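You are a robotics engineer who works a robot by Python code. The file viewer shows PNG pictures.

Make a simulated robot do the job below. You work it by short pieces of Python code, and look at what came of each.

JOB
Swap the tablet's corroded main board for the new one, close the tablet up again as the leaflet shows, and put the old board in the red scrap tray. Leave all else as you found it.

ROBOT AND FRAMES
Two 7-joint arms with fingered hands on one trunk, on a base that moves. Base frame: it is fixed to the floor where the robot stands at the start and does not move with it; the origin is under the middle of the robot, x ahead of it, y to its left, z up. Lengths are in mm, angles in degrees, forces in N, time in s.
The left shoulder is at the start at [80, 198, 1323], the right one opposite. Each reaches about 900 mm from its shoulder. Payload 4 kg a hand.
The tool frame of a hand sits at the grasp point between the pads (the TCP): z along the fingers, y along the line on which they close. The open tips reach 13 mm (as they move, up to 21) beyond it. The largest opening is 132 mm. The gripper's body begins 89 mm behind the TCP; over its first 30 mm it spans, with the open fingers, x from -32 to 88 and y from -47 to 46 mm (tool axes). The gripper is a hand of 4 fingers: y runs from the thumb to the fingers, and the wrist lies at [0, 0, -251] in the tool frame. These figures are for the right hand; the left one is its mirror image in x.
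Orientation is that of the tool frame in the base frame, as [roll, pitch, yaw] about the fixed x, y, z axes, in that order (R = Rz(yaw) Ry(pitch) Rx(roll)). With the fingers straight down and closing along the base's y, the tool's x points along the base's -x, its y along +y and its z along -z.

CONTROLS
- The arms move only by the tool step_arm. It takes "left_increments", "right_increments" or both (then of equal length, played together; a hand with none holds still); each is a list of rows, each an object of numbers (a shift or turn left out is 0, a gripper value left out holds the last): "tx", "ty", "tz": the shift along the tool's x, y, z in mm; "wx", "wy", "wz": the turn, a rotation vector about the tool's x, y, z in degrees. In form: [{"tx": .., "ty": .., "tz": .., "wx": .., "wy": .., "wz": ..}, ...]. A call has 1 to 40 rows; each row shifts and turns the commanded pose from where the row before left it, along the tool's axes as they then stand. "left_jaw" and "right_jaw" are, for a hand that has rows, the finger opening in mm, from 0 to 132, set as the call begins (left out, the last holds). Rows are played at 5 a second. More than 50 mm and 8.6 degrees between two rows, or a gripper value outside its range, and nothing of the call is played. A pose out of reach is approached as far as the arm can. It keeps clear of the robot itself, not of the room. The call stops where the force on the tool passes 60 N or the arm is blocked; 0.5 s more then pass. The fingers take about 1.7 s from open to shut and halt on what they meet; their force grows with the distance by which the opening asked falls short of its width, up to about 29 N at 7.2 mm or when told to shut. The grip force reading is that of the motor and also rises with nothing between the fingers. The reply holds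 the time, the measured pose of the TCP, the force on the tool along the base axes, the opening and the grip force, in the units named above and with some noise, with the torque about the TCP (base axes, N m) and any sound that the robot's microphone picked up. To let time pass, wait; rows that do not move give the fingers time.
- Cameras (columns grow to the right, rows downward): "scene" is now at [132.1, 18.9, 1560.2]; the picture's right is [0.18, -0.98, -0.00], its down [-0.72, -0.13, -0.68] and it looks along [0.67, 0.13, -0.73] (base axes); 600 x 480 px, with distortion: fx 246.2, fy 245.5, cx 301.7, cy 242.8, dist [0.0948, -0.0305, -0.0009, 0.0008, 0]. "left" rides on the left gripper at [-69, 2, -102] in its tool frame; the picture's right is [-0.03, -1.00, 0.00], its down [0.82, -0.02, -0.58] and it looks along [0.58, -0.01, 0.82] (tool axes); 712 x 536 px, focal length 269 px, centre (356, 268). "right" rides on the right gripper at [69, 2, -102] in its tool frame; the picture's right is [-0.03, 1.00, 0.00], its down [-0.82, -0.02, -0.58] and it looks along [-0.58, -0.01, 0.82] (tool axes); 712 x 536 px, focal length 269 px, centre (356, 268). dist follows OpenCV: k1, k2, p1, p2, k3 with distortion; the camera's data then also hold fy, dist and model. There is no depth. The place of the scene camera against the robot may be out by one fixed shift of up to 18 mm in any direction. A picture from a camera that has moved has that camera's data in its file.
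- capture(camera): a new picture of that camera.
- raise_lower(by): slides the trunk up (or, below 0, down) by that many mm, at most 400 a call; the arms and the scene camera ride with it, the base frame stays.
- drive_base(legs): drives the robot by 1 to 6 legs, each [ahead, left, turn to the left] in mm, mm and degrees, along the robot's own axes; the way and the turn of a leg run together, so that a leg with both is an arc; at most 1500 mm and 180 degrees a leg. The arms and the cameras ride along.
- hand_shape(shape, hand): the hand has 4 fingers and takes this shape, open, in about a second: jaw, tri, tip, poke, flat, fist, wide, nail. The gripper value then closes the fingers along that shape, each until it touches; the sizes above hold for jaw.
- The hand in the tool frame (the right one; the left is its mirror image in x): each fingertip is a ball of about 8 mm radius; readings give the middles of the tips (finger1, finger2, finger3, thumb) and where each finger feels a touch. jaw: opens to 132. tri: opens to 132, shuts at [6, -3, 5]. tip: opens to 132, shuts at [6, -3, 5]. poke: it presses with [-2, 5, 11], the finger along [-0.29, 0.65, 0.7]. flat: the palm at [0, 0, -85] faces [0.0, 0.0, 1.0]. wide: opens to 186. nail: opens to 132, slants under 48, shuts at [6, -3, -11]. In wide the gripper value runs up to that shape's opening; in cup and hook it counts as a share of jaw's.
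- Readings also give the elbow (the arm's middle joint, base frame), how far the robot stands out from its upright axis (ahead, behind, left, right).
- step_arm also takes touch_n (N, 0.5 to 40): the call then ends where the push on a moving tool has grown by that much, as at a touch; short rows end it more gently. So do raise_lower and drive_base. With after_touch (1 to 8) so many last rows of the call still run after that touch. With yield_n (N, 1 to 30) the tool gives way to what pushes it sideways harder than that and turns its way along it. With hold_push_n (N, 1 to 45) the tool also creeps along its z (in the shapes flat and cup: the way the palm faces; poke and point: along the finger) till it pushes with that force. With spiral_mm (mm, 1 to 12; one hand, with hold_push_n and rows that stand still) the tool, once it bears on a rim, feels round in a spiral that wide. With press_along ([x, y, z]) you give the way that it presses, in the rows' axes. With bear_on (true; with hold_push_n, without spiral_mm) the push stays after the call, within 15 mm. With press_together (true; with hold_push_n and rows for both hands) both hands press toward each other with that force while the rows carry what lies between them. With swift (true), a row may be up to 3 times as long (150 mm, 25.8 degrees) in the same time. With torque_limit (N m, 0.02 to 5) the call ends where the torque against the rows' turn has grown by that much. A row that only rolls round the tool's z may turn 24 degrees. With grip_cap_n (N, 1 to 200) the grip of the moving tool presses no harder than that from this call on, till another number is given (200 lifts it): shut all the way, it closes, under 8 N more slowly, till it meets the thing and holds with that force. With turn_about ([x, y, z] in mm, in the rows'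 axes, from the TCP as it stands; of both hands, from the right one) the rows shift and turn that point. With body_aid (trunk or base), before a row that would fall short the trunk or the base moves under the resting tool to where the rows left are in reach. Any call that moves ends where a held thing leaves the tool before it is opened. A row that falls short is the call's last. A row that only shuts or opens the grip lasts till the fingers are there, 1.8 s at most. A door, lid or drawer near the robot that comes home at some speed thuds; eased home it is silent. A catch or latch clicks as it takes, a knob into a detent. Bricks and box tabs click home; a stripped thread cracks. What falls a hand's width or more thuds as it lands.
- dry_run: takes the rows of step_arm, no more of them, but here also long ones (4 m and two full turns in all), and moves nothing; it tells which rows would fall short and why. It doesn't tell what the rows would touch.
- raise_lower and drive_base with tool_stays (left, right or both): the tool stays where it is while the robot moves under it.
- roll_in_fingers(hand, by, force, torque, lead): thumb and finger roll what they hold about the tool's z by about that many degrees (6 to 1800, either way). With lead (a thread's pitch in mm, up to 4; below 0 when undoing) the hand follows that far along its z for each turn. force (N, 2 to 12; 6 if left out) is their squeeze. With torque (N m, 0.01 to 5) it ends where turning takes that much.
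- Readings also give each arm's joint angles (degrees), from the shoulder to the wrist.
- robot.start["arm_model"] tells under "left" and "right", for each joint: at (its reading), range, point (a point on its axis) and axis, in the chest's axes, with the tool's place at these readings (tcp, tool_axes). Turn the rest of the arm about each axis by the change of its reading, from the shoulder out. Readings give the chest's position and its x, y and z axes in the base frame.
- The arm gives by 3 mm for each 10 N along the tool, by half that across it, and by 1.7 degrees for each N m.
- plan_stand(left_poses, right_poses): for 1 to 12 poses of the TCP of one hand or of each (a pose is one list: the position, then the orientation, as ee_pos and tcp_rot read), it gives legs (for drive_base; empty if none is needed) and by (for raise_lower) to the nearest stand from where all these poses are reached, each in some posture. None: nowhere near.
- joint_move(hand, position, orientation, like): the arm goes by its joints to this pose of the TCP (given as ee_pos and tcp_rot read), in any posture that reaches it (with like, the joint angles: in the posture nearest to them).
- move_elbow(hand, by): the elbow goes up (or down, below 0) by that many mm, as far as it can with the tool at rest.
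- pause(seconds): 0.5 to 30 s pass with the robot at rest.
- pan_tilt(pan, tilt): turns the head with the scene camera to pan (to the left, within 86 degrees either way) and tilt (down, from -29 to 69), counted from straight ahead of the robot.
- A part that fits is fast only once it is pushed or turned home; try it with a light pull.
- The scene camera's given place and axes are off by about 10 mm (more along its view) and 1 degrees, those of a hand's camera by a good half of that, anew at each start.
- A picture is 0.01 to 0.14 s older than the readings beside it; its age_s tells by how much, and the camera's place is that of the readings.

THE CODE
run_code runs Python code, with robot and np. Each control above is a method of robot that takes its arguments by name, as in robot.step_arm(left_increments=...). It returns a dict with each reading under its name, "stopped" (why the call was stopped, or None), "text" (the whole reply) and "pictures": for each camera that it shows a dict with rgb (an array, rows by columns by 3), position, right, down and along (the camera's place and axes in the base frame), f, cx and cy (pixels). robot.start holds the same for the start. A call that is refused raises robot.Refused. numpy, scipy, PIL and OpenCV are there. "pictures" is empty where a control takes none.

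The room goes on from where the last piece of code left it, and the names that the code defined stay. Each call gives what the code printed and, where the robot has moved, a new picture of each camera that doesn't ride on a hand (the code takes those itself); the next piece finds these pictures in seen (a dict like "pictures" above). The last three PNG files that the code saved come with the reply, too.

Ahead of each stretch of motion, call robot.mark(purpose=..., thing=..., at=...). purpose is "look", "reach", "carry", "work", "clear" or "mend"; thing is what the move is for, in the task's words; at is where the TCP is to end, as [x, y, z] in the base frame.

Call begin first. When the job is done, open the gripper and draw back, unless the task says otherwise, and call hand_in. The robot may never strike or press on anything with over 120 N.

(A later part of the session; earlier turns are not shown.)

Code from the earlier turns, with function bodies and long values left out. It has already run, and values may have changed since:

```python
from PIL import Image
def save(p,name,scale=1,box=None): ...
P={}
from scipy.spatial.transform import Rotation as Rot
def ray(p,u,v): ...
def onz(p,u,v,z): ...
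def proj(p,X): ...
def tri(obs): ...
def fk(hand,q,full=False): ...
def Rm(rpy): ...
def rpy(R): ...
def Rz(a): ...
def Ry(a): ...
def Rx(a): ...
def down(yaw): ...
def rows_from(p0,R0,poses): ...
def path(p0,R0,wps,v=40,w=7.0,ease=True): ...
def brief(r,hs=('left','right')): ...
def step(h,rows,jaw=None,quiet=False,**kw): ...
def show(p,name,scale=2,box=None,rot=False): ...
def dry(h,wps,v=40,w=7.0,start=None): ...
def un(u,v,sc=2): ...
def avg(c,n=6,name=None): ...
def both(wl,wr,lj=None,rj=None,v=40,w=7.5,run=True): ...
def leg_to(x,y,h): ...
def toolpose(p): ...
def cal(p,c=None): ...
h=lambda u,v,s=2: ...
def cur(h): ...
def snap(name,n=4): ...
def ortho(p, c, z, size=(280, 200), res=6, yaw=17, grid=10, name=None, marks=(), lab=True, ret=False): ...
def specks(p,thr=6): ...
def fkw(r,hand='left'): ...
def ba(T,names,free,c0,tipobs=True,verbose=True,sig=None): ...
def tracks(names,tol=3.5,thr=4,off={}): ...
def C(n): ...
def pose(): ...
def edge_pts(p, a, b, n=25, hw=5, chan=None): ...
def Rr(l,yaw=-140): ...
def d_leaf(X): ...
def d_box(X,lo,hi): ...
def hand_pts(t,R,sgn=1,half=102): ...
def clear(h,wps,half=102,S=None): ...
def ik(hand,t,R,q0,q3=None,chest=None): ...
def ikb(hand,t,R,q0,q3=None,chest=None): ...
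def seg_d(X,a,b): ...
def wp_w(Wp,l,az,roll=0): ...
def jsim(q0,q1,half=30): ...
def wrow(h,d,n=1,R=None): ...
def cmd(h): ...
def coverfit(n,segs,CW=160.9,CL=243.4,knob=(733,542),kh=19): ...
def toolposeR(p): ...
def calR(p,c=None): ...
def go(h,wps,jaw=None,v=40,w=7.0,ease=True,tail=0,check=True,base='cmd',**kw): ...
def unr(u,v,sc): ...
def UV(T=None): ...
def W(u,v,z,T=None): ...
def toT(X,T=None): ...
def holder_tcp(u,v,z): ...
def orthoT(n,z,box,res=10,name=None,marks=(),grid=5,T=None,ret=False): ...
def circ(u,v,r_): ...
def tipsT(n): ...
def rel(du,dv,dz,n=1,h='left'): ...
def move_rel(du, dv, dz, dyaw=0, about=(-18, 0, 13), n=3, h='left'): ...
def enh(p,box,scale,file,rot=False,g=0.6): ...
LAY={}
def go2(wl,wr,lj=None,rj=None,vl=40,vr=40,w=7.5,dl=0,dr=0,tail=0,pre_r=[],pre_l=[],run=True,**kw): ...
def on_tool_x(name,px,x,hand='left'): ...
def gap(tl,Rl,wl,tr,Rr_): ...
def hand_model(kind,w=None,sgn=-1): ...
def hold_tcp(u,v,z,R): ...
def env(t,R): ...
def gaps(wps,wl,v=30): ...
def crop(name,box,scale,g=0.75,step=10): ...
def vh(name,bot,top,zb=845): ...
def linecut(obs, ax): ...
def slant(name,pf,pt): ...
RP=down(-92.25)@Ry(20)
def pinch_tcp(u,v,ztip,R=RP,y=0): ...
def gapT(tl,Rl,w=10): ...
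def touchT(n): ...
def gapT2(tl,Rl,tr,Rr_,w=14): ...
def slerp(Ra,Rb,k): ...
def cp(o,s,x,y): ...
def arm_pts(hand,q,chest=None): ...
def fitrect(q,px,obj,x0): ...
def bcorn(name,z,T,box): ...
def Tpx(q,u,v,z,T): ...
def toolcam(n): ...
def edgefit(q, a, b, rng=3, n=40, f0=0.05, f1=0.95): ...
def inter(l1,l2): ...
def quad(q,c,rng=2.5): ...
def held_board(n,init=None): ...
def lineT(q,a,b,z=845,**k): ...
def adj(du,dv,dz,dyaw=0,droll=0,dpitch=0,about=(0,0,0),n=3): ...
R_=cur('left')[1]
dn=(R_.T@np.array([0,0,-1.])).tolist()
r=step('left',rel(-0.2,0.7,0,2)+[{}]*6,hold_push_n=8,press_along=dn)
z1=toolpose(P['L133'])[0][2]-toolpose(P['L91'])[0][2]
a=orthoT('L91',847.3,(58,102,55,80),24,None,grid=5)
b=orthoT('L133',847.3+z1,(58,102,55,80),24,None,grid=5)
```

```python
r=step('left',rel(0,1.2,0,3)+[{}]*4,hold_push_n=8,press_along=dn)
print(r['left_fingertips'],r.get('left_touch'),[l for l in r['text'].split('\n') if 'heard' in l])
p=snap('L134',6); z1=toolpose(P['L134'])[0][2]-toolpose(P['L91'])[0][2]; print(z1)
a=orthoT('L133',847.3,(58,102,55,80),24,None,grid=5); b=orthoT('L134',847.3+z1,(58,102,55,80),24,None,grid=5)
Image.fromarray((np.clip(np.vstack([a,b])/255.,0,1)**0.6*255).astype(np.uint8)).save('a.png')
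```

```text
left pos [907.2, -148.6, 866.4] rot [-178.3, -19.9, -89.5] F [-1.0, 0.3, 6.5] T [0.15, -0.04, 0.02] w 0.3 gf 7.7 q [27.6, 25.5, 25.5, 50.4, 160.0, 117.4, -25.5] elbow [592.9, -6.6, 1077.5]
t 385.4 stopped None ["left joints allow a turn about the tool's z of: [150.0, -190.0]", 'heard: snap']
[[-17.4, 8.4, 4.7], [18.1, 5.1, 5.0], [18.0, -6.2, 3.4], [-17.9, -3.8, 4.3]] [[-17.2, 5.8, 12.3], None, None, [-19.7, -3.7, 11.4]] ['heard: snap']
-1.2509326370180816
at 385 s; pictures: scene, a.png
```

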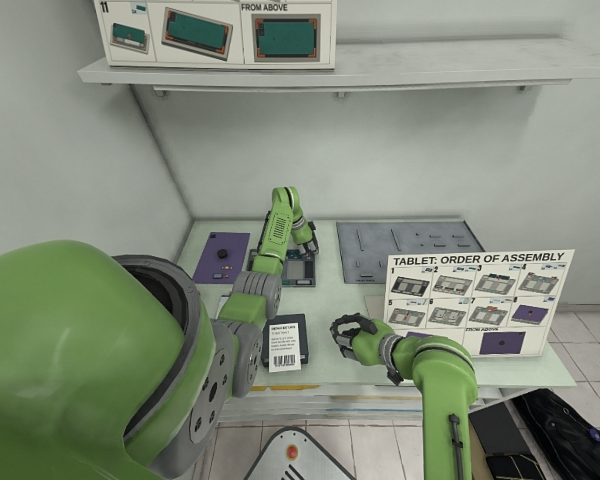

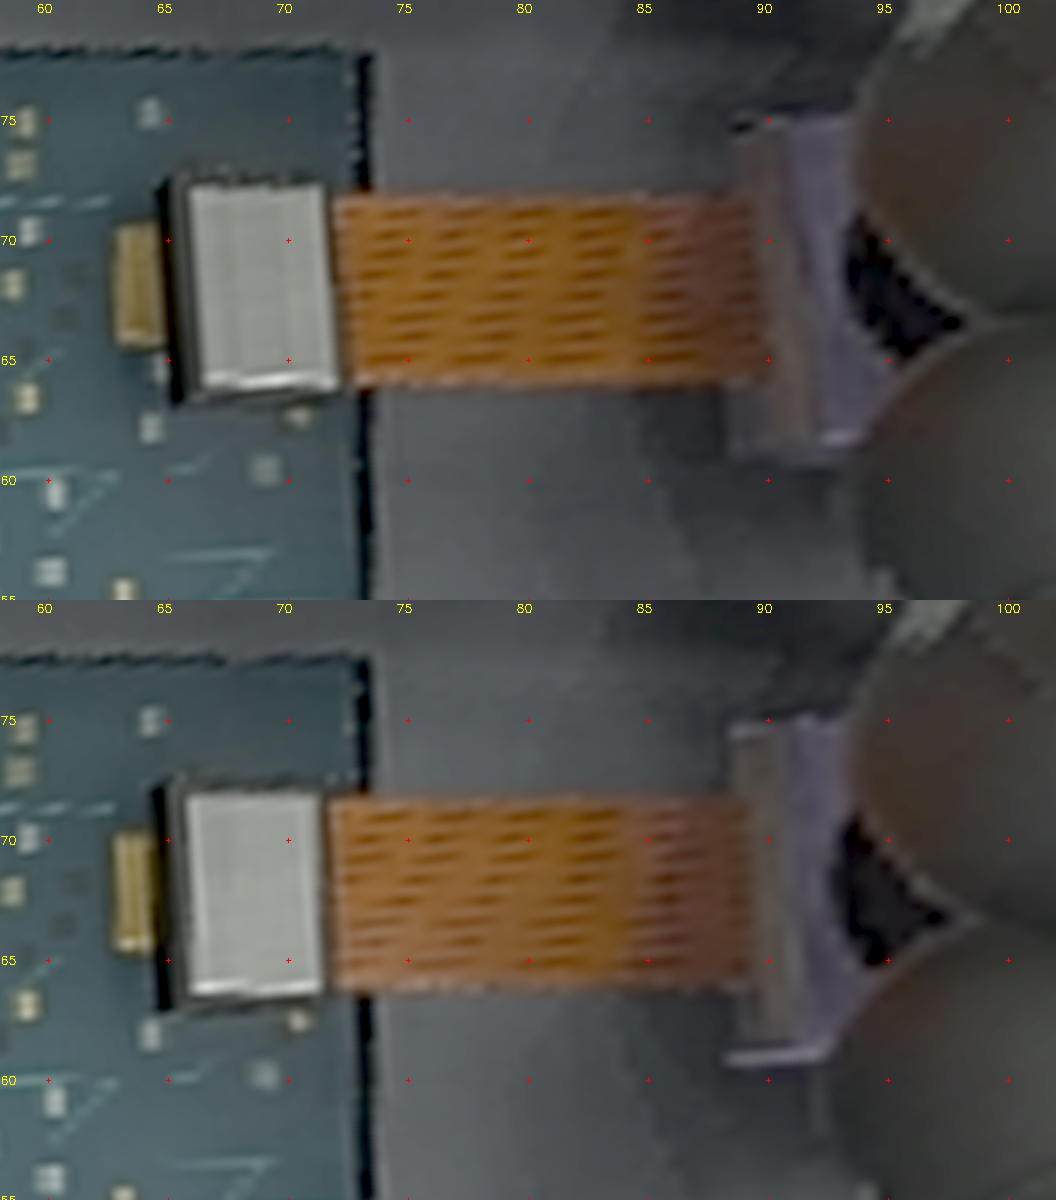

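```python
robot.mark(purpose='clear',thing='camera module',at=[899,-148,884])
r=step('left',rel(0,-2,2)+rel(0,-3,1.5)+rel(0,-1,4)+rel(0,0,7)+rel(0,0,6),jaw=14)
print([l for l in r['text'].split('\n') if 'heard' in l])
p=snap('L135',6)
a=orthoT('L89',847.3,(55,125,35,85),14,None,grid=5); b=orthoT('L135',847.3,(55,125,35,85),14,None,grid=5)
Image.fromarray((np.clip(np.vstack([a,b])/255.,0,1)**0.7*255).astype(np.uint8)).save('a.png')
for k in ('L81','L82','L83','L84','L85','L86','L87','L88'): print(k,toT(toolpose(P[k])[0]).round(1),Rot.from_matrix(toolpose(P[k])[1]).as_euler('xyz',degrees=True).round(1),tipsT(k).round(1)[[0,3]].tolist())
print(LAY['spk'][0],Rot.from_matrix(LAY['spk'][1]).as_euler('xyz',degrees=True))
a=orthoT('L85',848,(-125,-55,40,85),10,None); b=orthoT('L81',848,(-125,-55,40,85),10,None); c=orthoT('L86',851,(-125,-55,40,85),10,None);d=orthoT('L84',848,(-125,-55,40,85),10,None)
Image.fromarray((np.clip(np.vstack([np.hstack([b,d]),np.hstack([a,c])])/255.,0,1)**0.7*255).astype(np.uint8)).save('b.png')
```

```text
left pos [899.8, -147.0, 882.3] rot [-178.6, -20.1, -89.5] F [0.3, -0.1, 0.3] T [0.01, -0.03, -0.03] w 12.6 gf 0.0 q [27.7, 23.3, 28.7, 52.6, 157.7, 122.1, -27.2] elbow [591.7, -5.1, 1078.0]
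t 386.8 stopped None ["left joints allow a turn about the tool's z of: [150.0, -200.0]"]
[]
L81 [-80.5  61.9 876.3] [-179.6  -20.3  -92. ] [[-96.3, 57.6, 868.6], [-97.4, 74.3, 867.0]]
L82 [-83.5  64.  869.9] [-179.6  -20.4  -92.1] [[-98.2, 49.3, 858.4], [-100.0, 78.7, 858.0]]
L83 [-83.9  62.  865.9] [-179.3  -19.7  -92.3] [[-100.6, 58.0, 858.8], [-100.1, 72.1, 855.3]]
L84 [-80.2  60.2 867.3] [-176.5  -19.9  -92. ] [[-95.7, 44.9, 855.0], [-96.3, 74.5, 857.1]]
L85 [-80.   61.2 866.8] [-176.3  -19.8  -92.3] [[-94.7, 52.3, 855.2], [-94.5, 72.3, 855.8]]
L86 [-79.9  60.2 870.3] [-176.6  -20.   -92.3] [[-94.6, 52.0, 859.2], [-95.3, 70.3, 859.0]]
L87 [-194.5  -43.6  867.1] [-176.5  -20.   -92.3] [[-209.0, -52.5, 855.1], [-209.9, -33.5, 855.8]]
L88 [-193.6  -44.8  873.3] [-176.5  -20.1  -92.2] [[-208.8, -59.3, 862.0], [-209.7, -30.4, 863.9]]
[807.25 159.54 867.02] [-176.53  -19.95  -92.32]
at 387 s; pictures: scene, a.png, b.png
```

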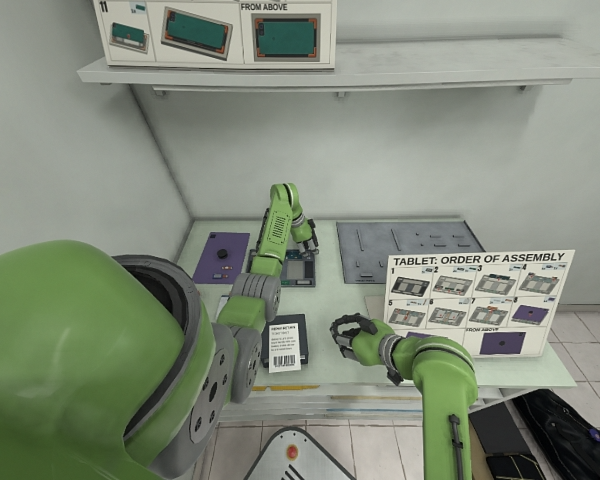

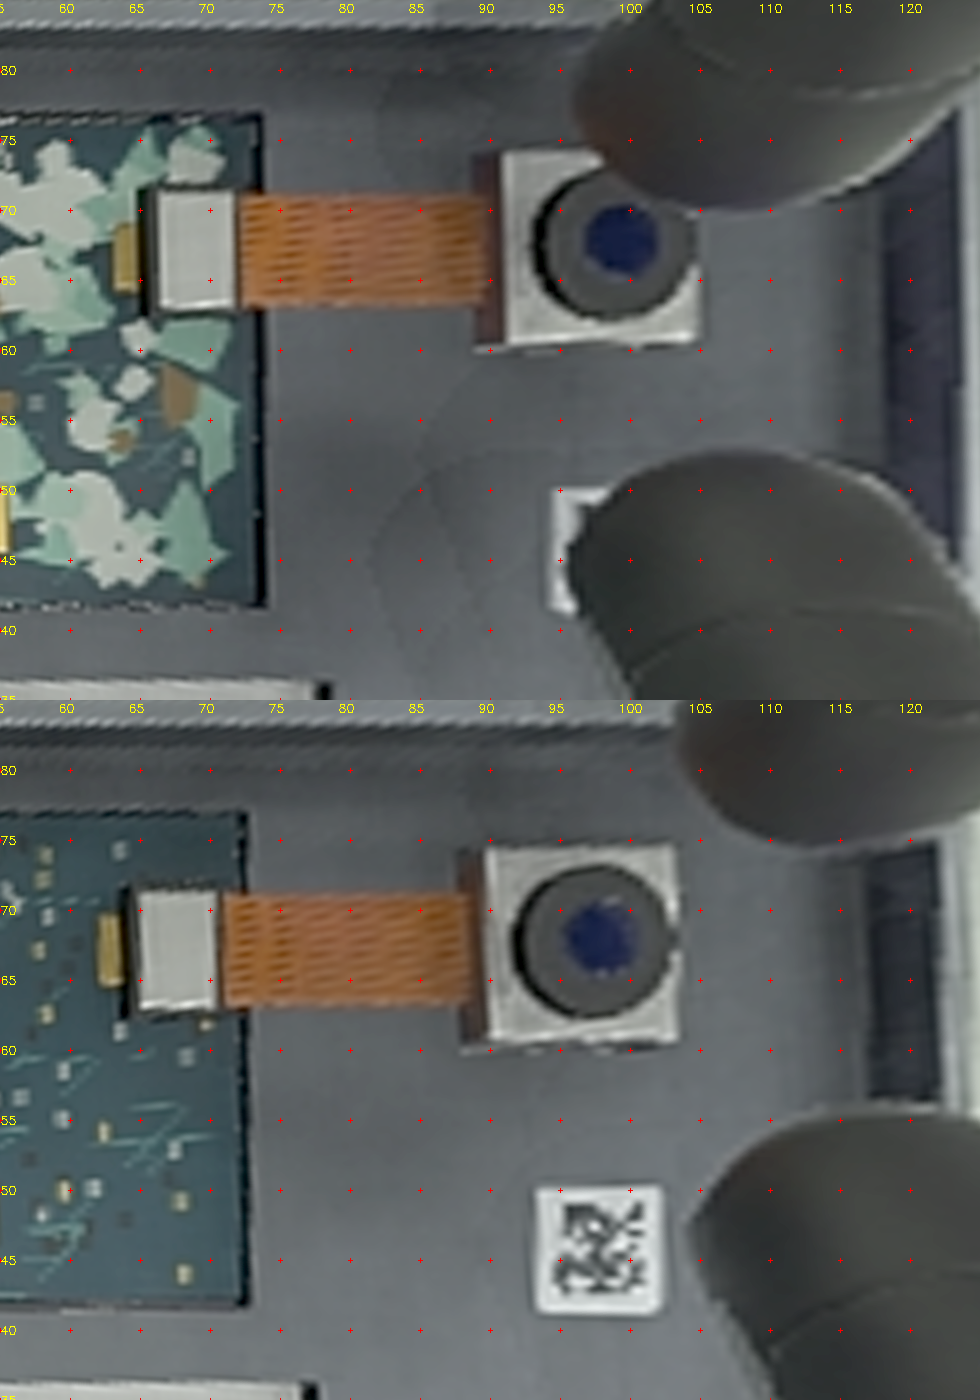

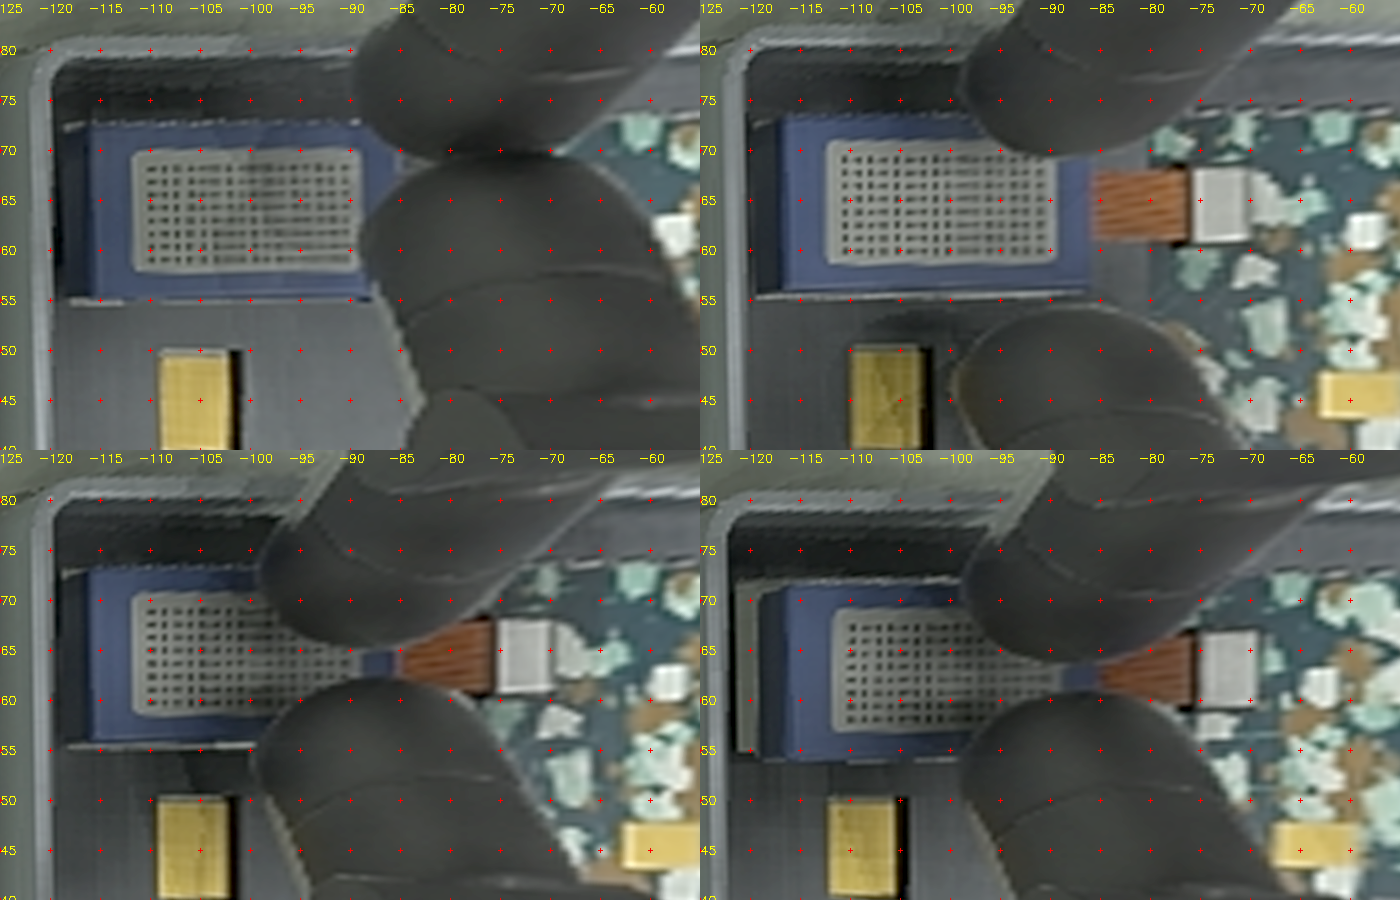

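```python
ts,Rs=LAY['spk']; Rs=RP@Rx(3)
robot.mark(purpose='reach',thing='top speaker',at=ts.round().tolist())
wl=[((885,-110,890),slerp(cur('left')[1],Rs,0.2)),((825,100,892),Rs),(ts+[1,-6,17],Rs),(ts+[0,0,10],Rs)]
print(dry('left',wl+[(ts-[0,0,5],Rs)],v=42))
r=go('left',wl,v=42,tail=1)
p=snap('L136',5); enh(p,(240,100,500,380),4,'a.png')
TS=dict(c=np.array([808,175,0]),yaw=-2.25)
o=[]
for n in('L136','L87'):
    t_,R_=toolpose(P[n]); print(n,t_.round(1),toT(t_+P[n]['tips']@R_.T,TS).round(1)[[0,3]].tolist()); o.append(orthoT(n,848.3,(-30,40,-22,22),14,None,T=TS))
Image.fromarray(np.vstack(o)).save('b.png')
```

```text
(10, 'every row is in reach')
left pos [808.1, 158.3, 874.0] rot [-177.2, -20.2, -92.2] F [0.4, -0.4, -0.5] T [-0.02, 0.0, 0.01] w 12.6 gf 0.0 q [64.5, 4.8, 47.8, 52.6, 142.8, 144.8, -79.6] elbow [520.0, 105.4, 1065.7]
t 389.2 stopped None ["left joints allow a turn about the tool's z of: [100.0, -260.0]"]
L136 [807.6 158.8 874.3] [[1.4, -14.4, 863.1], [1.4, 16.4, 864.2]]
L87 [807.2 161.2 867.1] [[-0.7, -9.2, 855.1], [-1.6, 9.8, 855.8]]
at 389 s; pictures: scene, a.png, b.png
```

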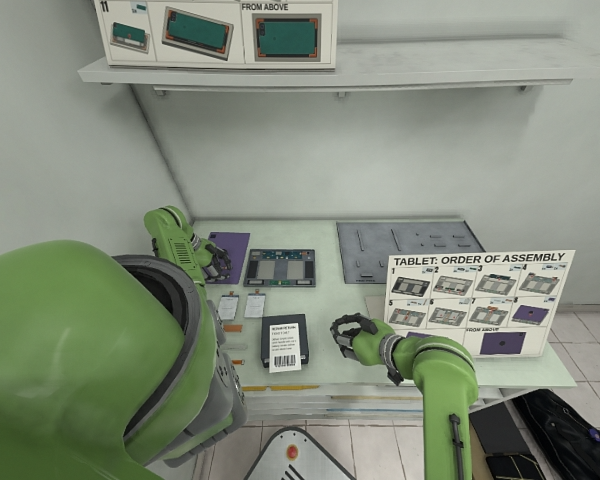

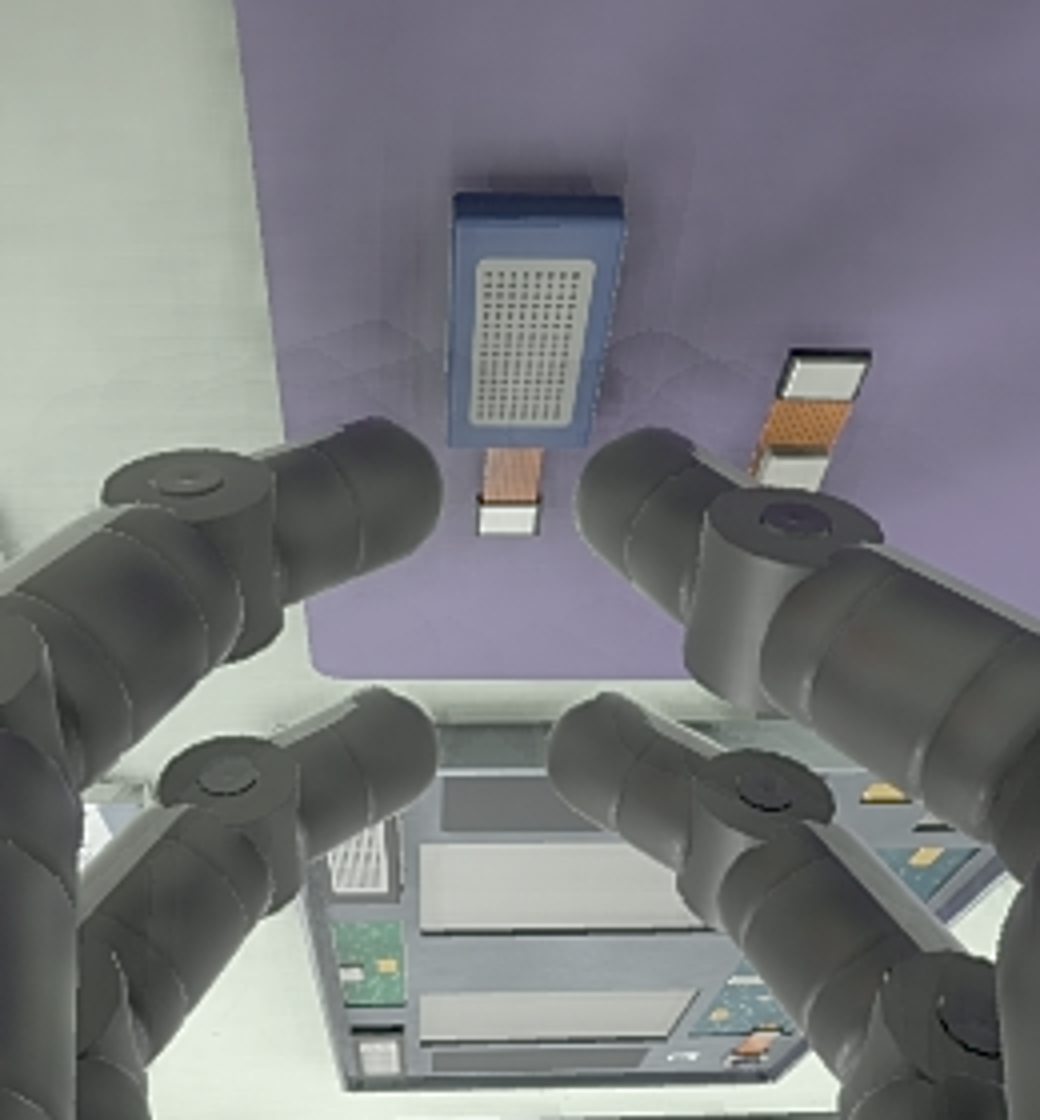

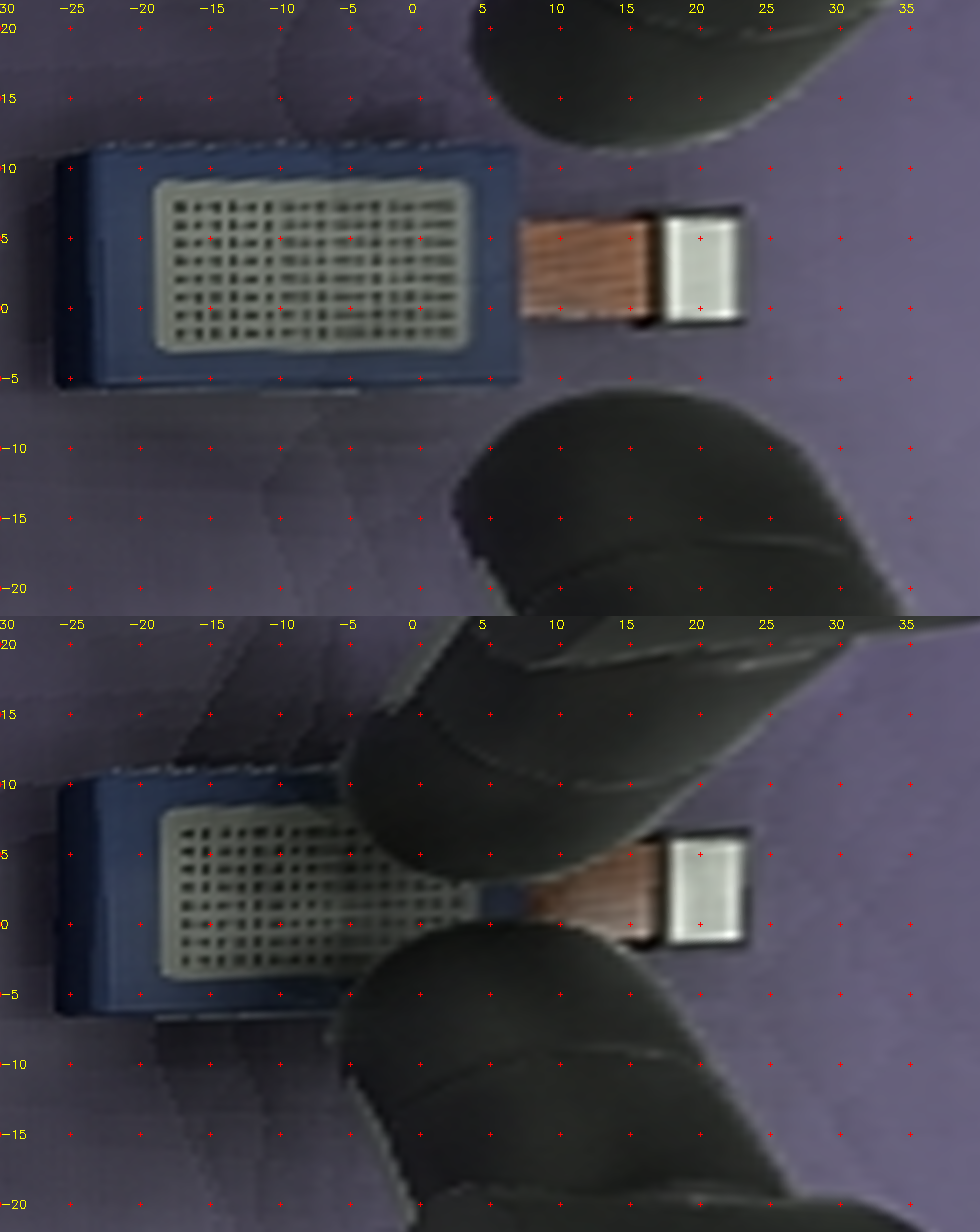

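```python
r=step('left',rel(-5.4,1.2,-5.5,2)+rel(0,0,-8,7),touch_n=1.8)
print(r['left_fingertips'],r.get('left_touch'))
p=snap('L137',4)
n='L137'; t_,R_=toolpose(P[n]); print(n,t_.round(1),toT(t_+P[n]['tips']@R_.T,TS).round(1)[[0,3]].tolist()); orthoT(n,848.3,(-30,40,-22,22),14,'b.png',T=TS)
```

```text
left pos [810.3, 164.9, 863.9] rot [-177.1, -19.9, -92.2] F [-0.5, -0.9, 1.1] T [0.0, 0.04, 0.02] w 12.7 gf 0.0 q [65.0, 6.5, 45.0, 52.1, 144.7, 141.9, -78.4] elbow [526.2, 109.1, 1063.7]
t 391.4 stopped None ["left joints allow a turn about the tool's z of: [100.0, -260.0]"]
[[-17.8, 14.9, 4.6], [18.2, 14.5, 4.7], [19.0, -14.4, 4.7], [-17.4, -15.9, 5.1]] [[-22.4, 12.7, 13.8], None, None, None]
L137 [809.5 165.2 863.3] [[-5.2, -12.8, 852.2], [-5.2, 18.0, 853.3]]
at 391 s; pictures: scene, b.png
```

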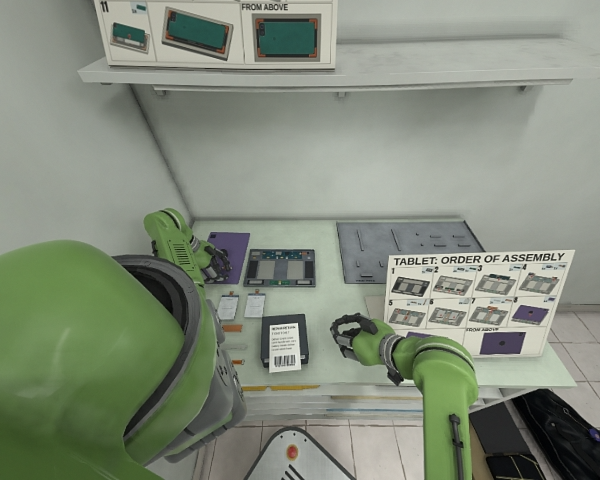

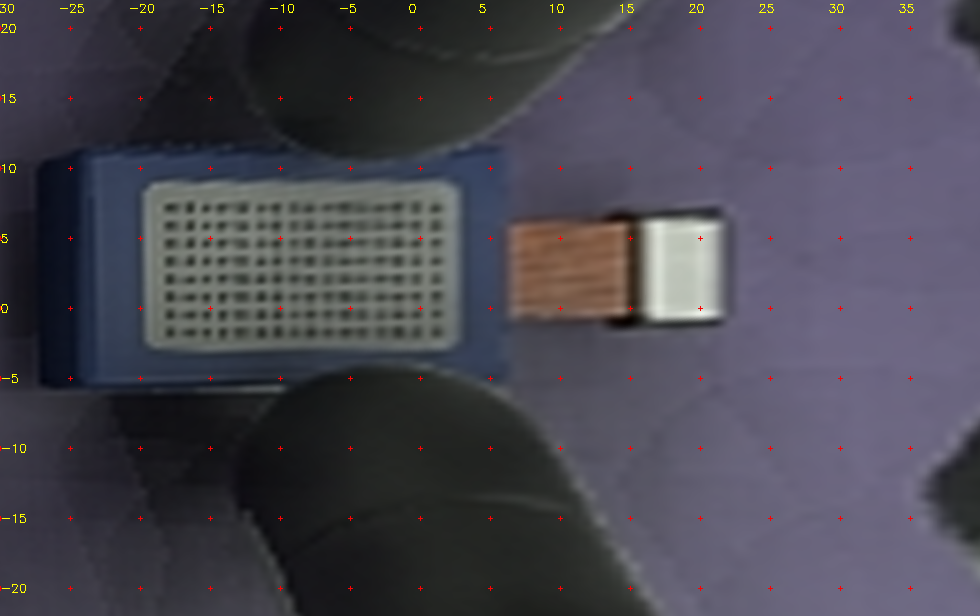

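```python
r=step('left',rel(0,0,1.8)+[{}]*5,jaw=0,grip_cap_n=8)
print(r['left_fingertips'],r.get('left_touch'))
r=step('left',[{}]*3,jaw=0,grip_cap_n=16)
print(r['left_fingertips'],r.get('left_touch'))
p=snap('L138',4)
robot.mark(purpose='carry',thing='top speaker',at=W(-84,61,867).round().tolist())
r=step('left',rel(0,0,2)+rel(0,0,4)+rel(0,0,4)+[{}])
print(r['left_fingertips'],r.get('left_touch'))
p=snap('L139',5)
a=np.hstack([crop('L138',(310,140,430,270),5),crop('L139',(310,140,430,270),5)]); Image.fromarray(a).save('a.png')
```

```text
left pos [809.8, 165.4, 865.2] rot [-177.1, -19.9, -92.2] F [0.8, 0.3, 0.6] T [0.03, 0.0, 0.01] w 3.1 gf 6.1 q [65.0, 6.2, 45.5, 52.2, 144.3, 142.4, -78.7] elbow [526.2, 114.9, 1064.6]
t 393.0 stopped None ["left joints allow a turn about the tool's z of: [100.0, -260.0]"]
[[-17.4, 9.3, 4.0], [18.1, 7.6, 5.3], [17.3, -5.2, 4.9], [-17.6, -8.6, 4.8]] [[-19.7, 6.5, 13.2], None, None, [-21.4, -11.4, 14.3]]
left pos [809.7, 165.4, 865.2] rot [-177.1, -19.9, -92.2] F [0.6, 0.0, 2.1] T [0.01, 0.0, 0.03] w 3.0 gf 14.4 q [65.0, 6.2, 45.5, 52.2, 144.3, 142.4, -78.7] elbow [526.2, 114.9, 1064.6]
t 394.1 stopped None ["left joints allow a turn about the tool's z of: [100.0, -260.0]"]
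[[-17.4, 9.3, 4.0], [17.6, 5.8, 4.2], [17.7, -3.9, 4.0], [-18.1, -9.6, 6.0]] [[-19.9, 6.6, 12.8], None, None, [-20.7, -11.1, 15.0]]
left pos [807.8, 164.5, 875.1] rot [-177.2, -20.0, -92.0] F [0.5, 0.2, -0.5] T [0.03, 0.01, 0.01] w 3.4 gf 16.1 q [65.1, 5.4, 47.7, 52.0, 142.6, 144.8, -80.2] elbow [527.1, 111.8, 1067.5]
t 395.1 stopped None ["left joints allow a turn about the tool's z of: [100.0, -260.0]"]
[[-17.4, 9.3, 4.0], [17.6, 5.8, 4.2], [17.7, -3.9, 4.0], [-17.7, -8.9, 4.9]] [[-20.5, 7.1, 12.8], None, None, [-20.8, -11.0, 14.4]]
at 395 s; pictures: scene, a.png
```

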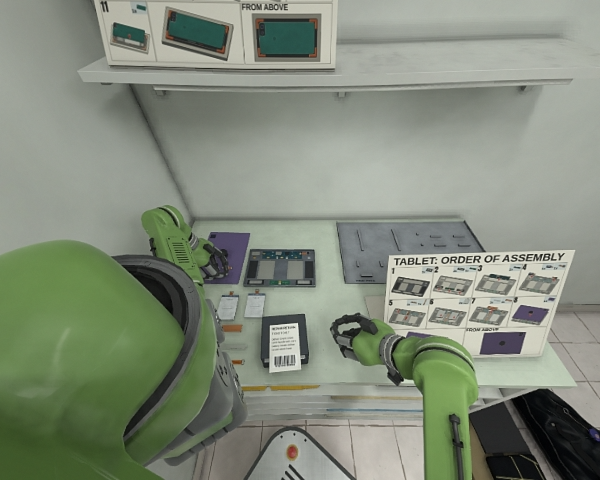

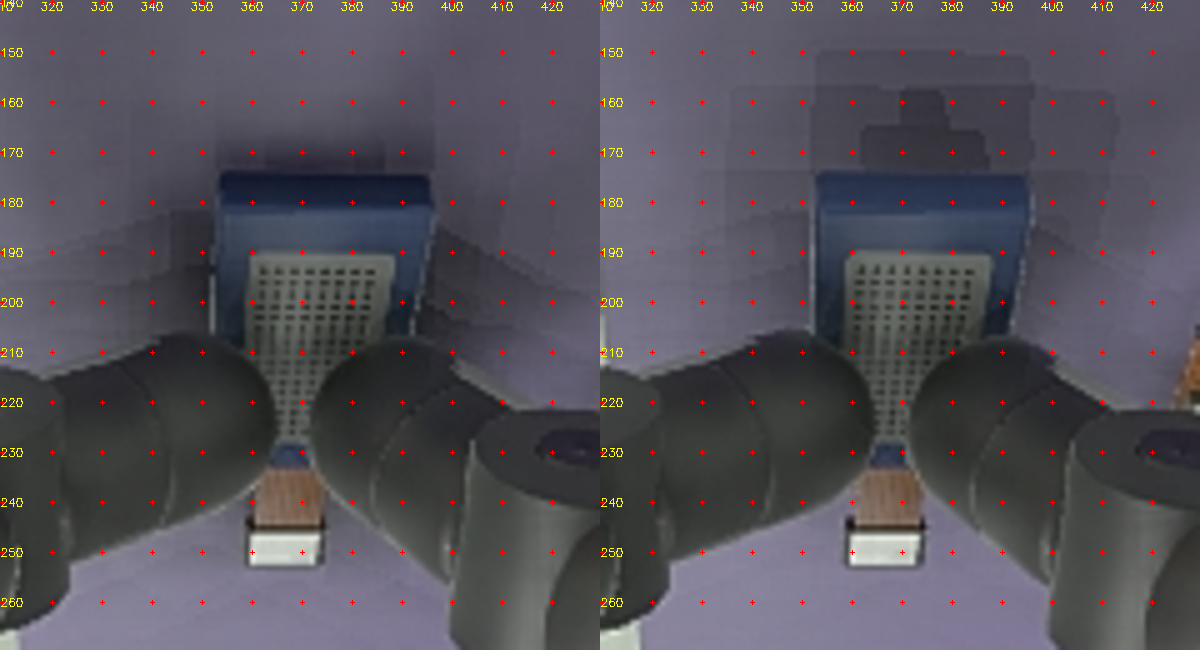

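```python
Rs=cur('left')[1]
tg=W(-84.3,61.8,871.5)
r=go('left',[((822,150,881),Rs),((880,78,882),Rs),(tg+[-3,3,5],Rs),(tg,Rs)],v=18,tail=1)
print(r['left_fingertips'],r.get('left_touch'))
p=snap('L140',6); z1=toolpose(P['L140'])[0][2]-toolpose(P['L85'])[0][2]; print(z1)
def g6(a,g=0.6): return (np.clip(a/255.,0,1)**g*255).astype(np.uint8)
bx=(-125,-50,38,82)
o=[orthoT('L85',848,bx,9,None),orthoT('L140',848+z1+0.7,bx,9,None),orthoT('L85',845,bx,9,None),orthoT('L140',845,bx,9,None)]
Image.fromarray(g6(np.vstack([np.hstack(o[:2]),np.hstack(o[2:])]))).save('a.png')
a=np.hstack([crop('L85',(310,140,430,270),5),crop('L140',(310,140,430,270),5)]); Image.fromarray(a).save('b.png')
```

```text
left pos [907.5, 46.2, 869.3] rot [-177.0, -20.0, -92.3] F [-0.9, -0.1, 0.2] T [-0.02, 0.02, 0.03] w 3.4 gf 16.0 q [48.7, 24.0, 29.8, 47.5, 155.1, 127.7, -54.0] elbow [594.3, 75.6, 1086.0]
t 397.7 stopped None ["left joints allow a turn about the tool's z of: [120.0, -230.0]"]
[[-17.4, 9.3, 4.0], [17.6, 5.8, 4.2], [17.7, -3.9, 4.0], [-17.7, -8.9, 4.9]] [[-20.0, 6.4, 12.8], None, None, [-20.6, -10.7, 14.1]]
4.5798830882296215
at 398 s; pictures: scene, a.png, b.png
```

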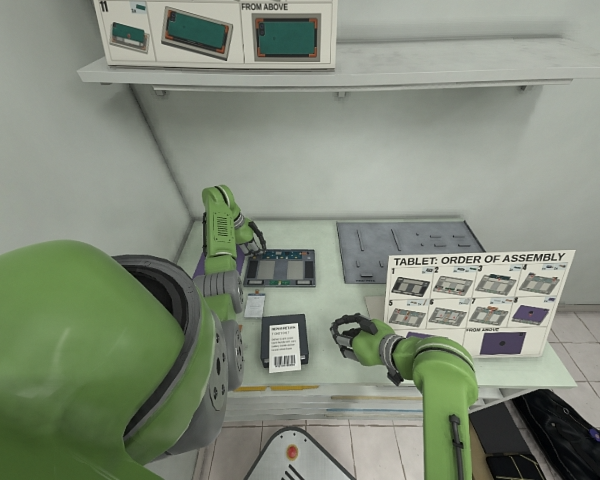

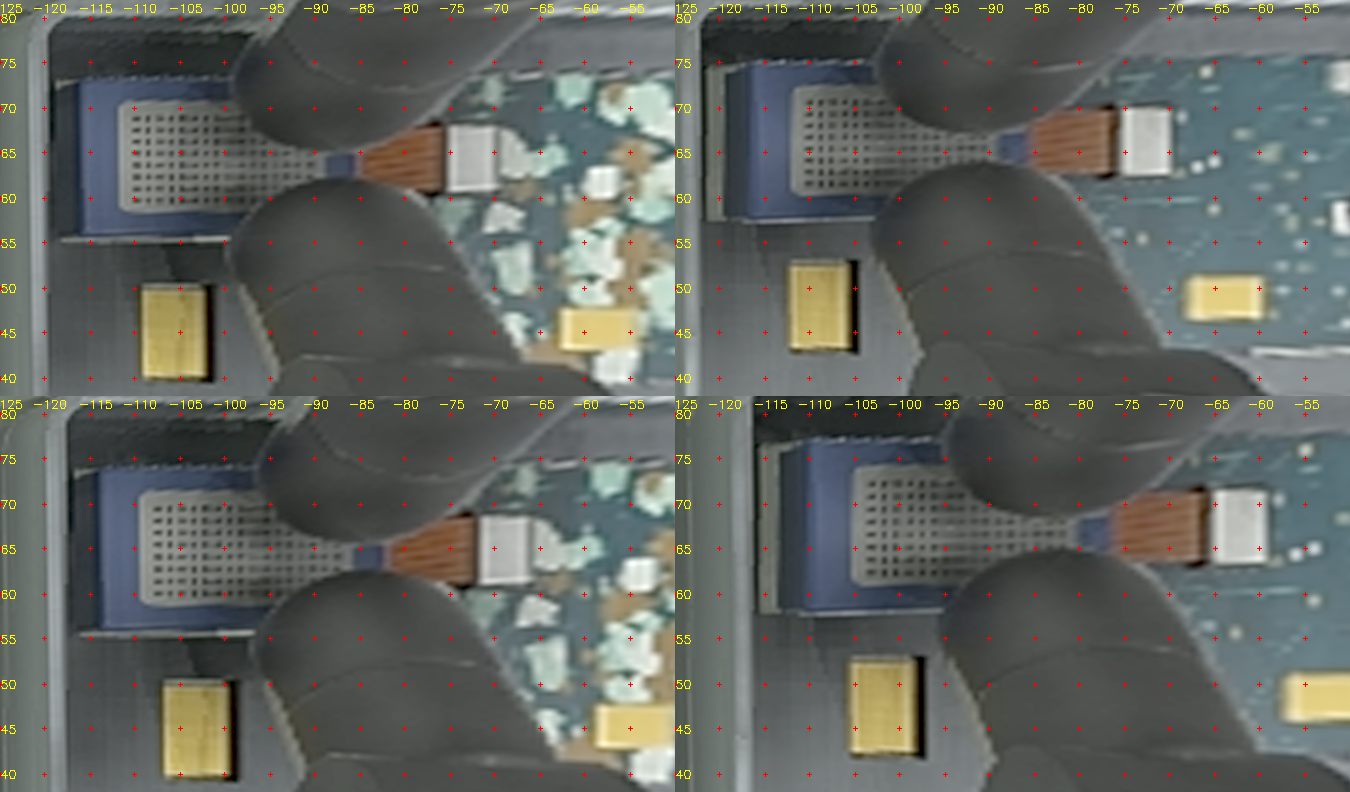

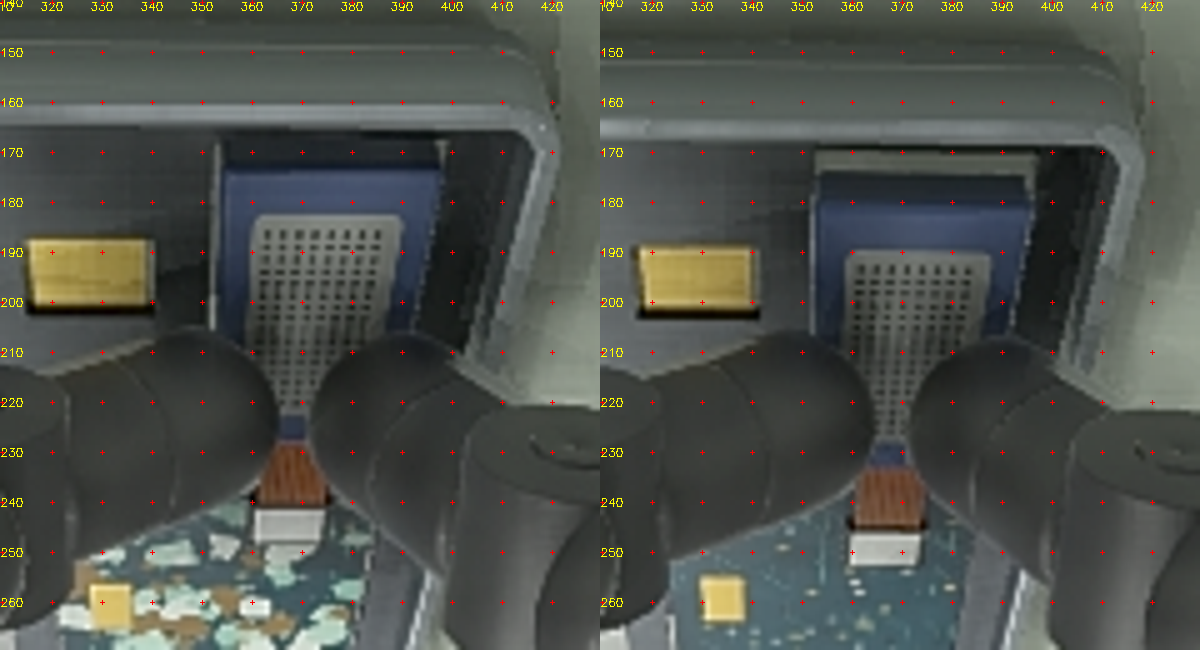

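```python
r=step('left',adj(1.5,0.5,-1.0,0.3,0,0,(-20,0,13),2)+rel(0,0,-7,7),touch_n=2)
print(r['left_fingertips'],r.get('left_touch'))
p=snap('L141',6); z1=toolpose(P['L141'])[0][2]-toolpose(P['L85'])[0][2]; print(z1)
o=[orthoT('L85',848,bx,9,None),orthoT('L141',848+z1+0.7,bx,9,None),orthoT('L85',845,bx,9,None),orthoT('L141',845,bx,9,None)]
Image.fromarray(g6(np.vstack([np.hstack(o[:2]),np.hstack(o[2:])]))).save('a.png')
a=np.hstack([crop('L85',(320,150,420,260),7,g=0.6),crop('L141',(320,150,420,260),7,g=0.6)]); Image.fromarray(a).save('b.png')
```

```text
left pos [909.7, 44.5, 868.2] rot [-177.0, -20.0, -92.3] F [0.3, 0.0, 0.3] T [-0.01, -0.01, 0.0] w 3.4 gf 16.1 q [48.5, 24.1, 29.3, 47.5, 155.5, 127.0, -53.5] elbow [595.4, 71.8, 1084.3]
t 399.4 stopped stopped in row 6 (left hand): the force on the tool changed by as much as was asked; the commanded pose now lies on the row's line, as far along as the tool got ["left joints allow a turn about the tool's z of: [120.0, -220.0]", "stopped in row 6 (left hand): the force on the tool changed by as much as was asked; the commanded pose now lies on the row's line, as far along as the tool got"]
[[-17.4, 9.3, 4.0], [17.6, 5.8, 4.2], [17.7, -3.9, 4.0], [-17.7, -8.9, 4.9]] [[-19.7, 7.2, 13.1], None, None, [-20.7, -11.2, 14.3]]
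0.8342217652638055
at 399 s; pictures: scene, a.png, b.png
```

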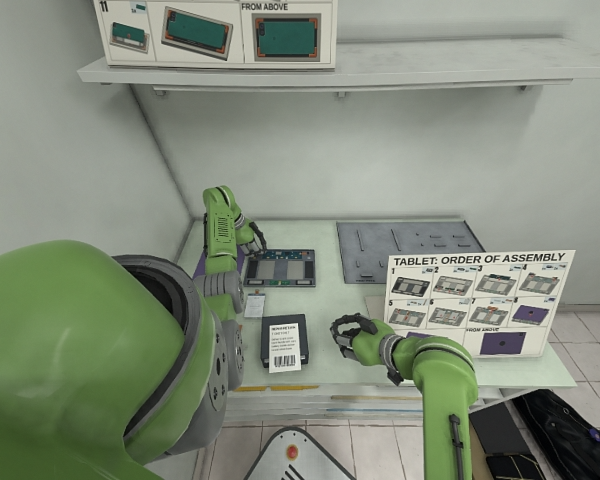

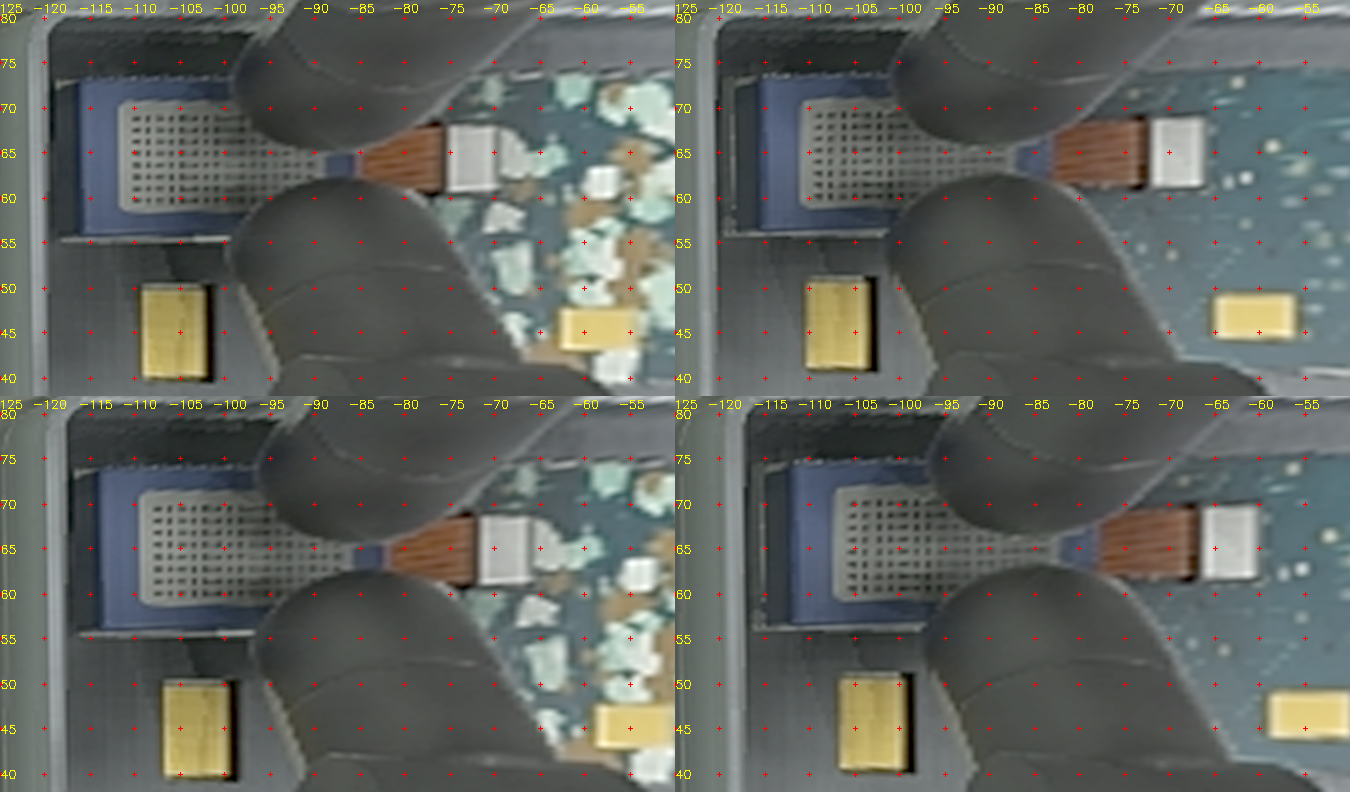

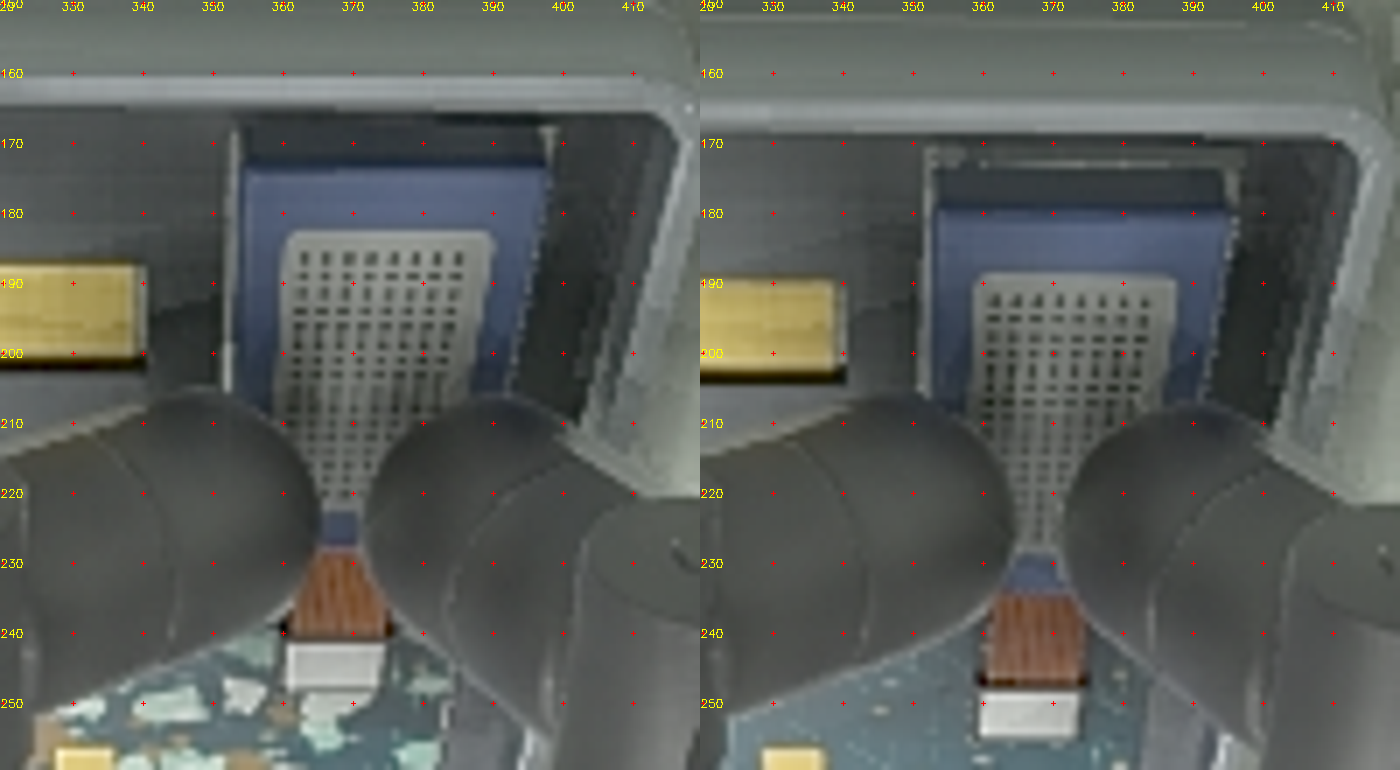

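```python
robot.mark(purpose='work',thing='top speaker',at=W(-84,62,866).round().tolist())
R_=cur('left')[1]; dn=(R_.T@np.array([0,0,-1.])).tolist()
r=step('left',rel(-1.3,-0.2,0,2)+[{}]*6,hold_push_n=8,press_along=dn)
print(r['left_fingertips'],r.get('left_touch'),[l for l in r['text'].split('\n') if 'heard' in l])
p=snap('L142',6)
a=np.hstack([crop('L85',(320,150,420,260),7,g=0.6),crop('L142',(320,150,420,260),7,g=0.6)]); Image.fromarray(a).save('b.png')
```

```text
left pos [908.2, 45.9, 865.8] rot [-176.7, -19.8, -92.4] F [0.7, -2.1, 7.8] T [0.11, 0.04, 0.02] w 3.5 gf 15.8 q [48.6, 24.3, 28.9, 47.4, 155.9, 126.2, -53.3] elbow [596.4, 73.8, 1082.9]
t 401.2 stopped None ["left joints allow a turn about the tool's z of: [120.0, -220.0]", 'heard: snap']
[[-17.4, 9.3, 4.0], [17.6, 5.8, 4.2], [17.7, -3.9, 4.0], [-17.8, -9.3, 4.8]] [[-21.2, 6.8, 11.5], None, None, [-20.5, -11.3, 13.4]] ['heard: snap']
at 401 s; pictures: scene, b.png
```

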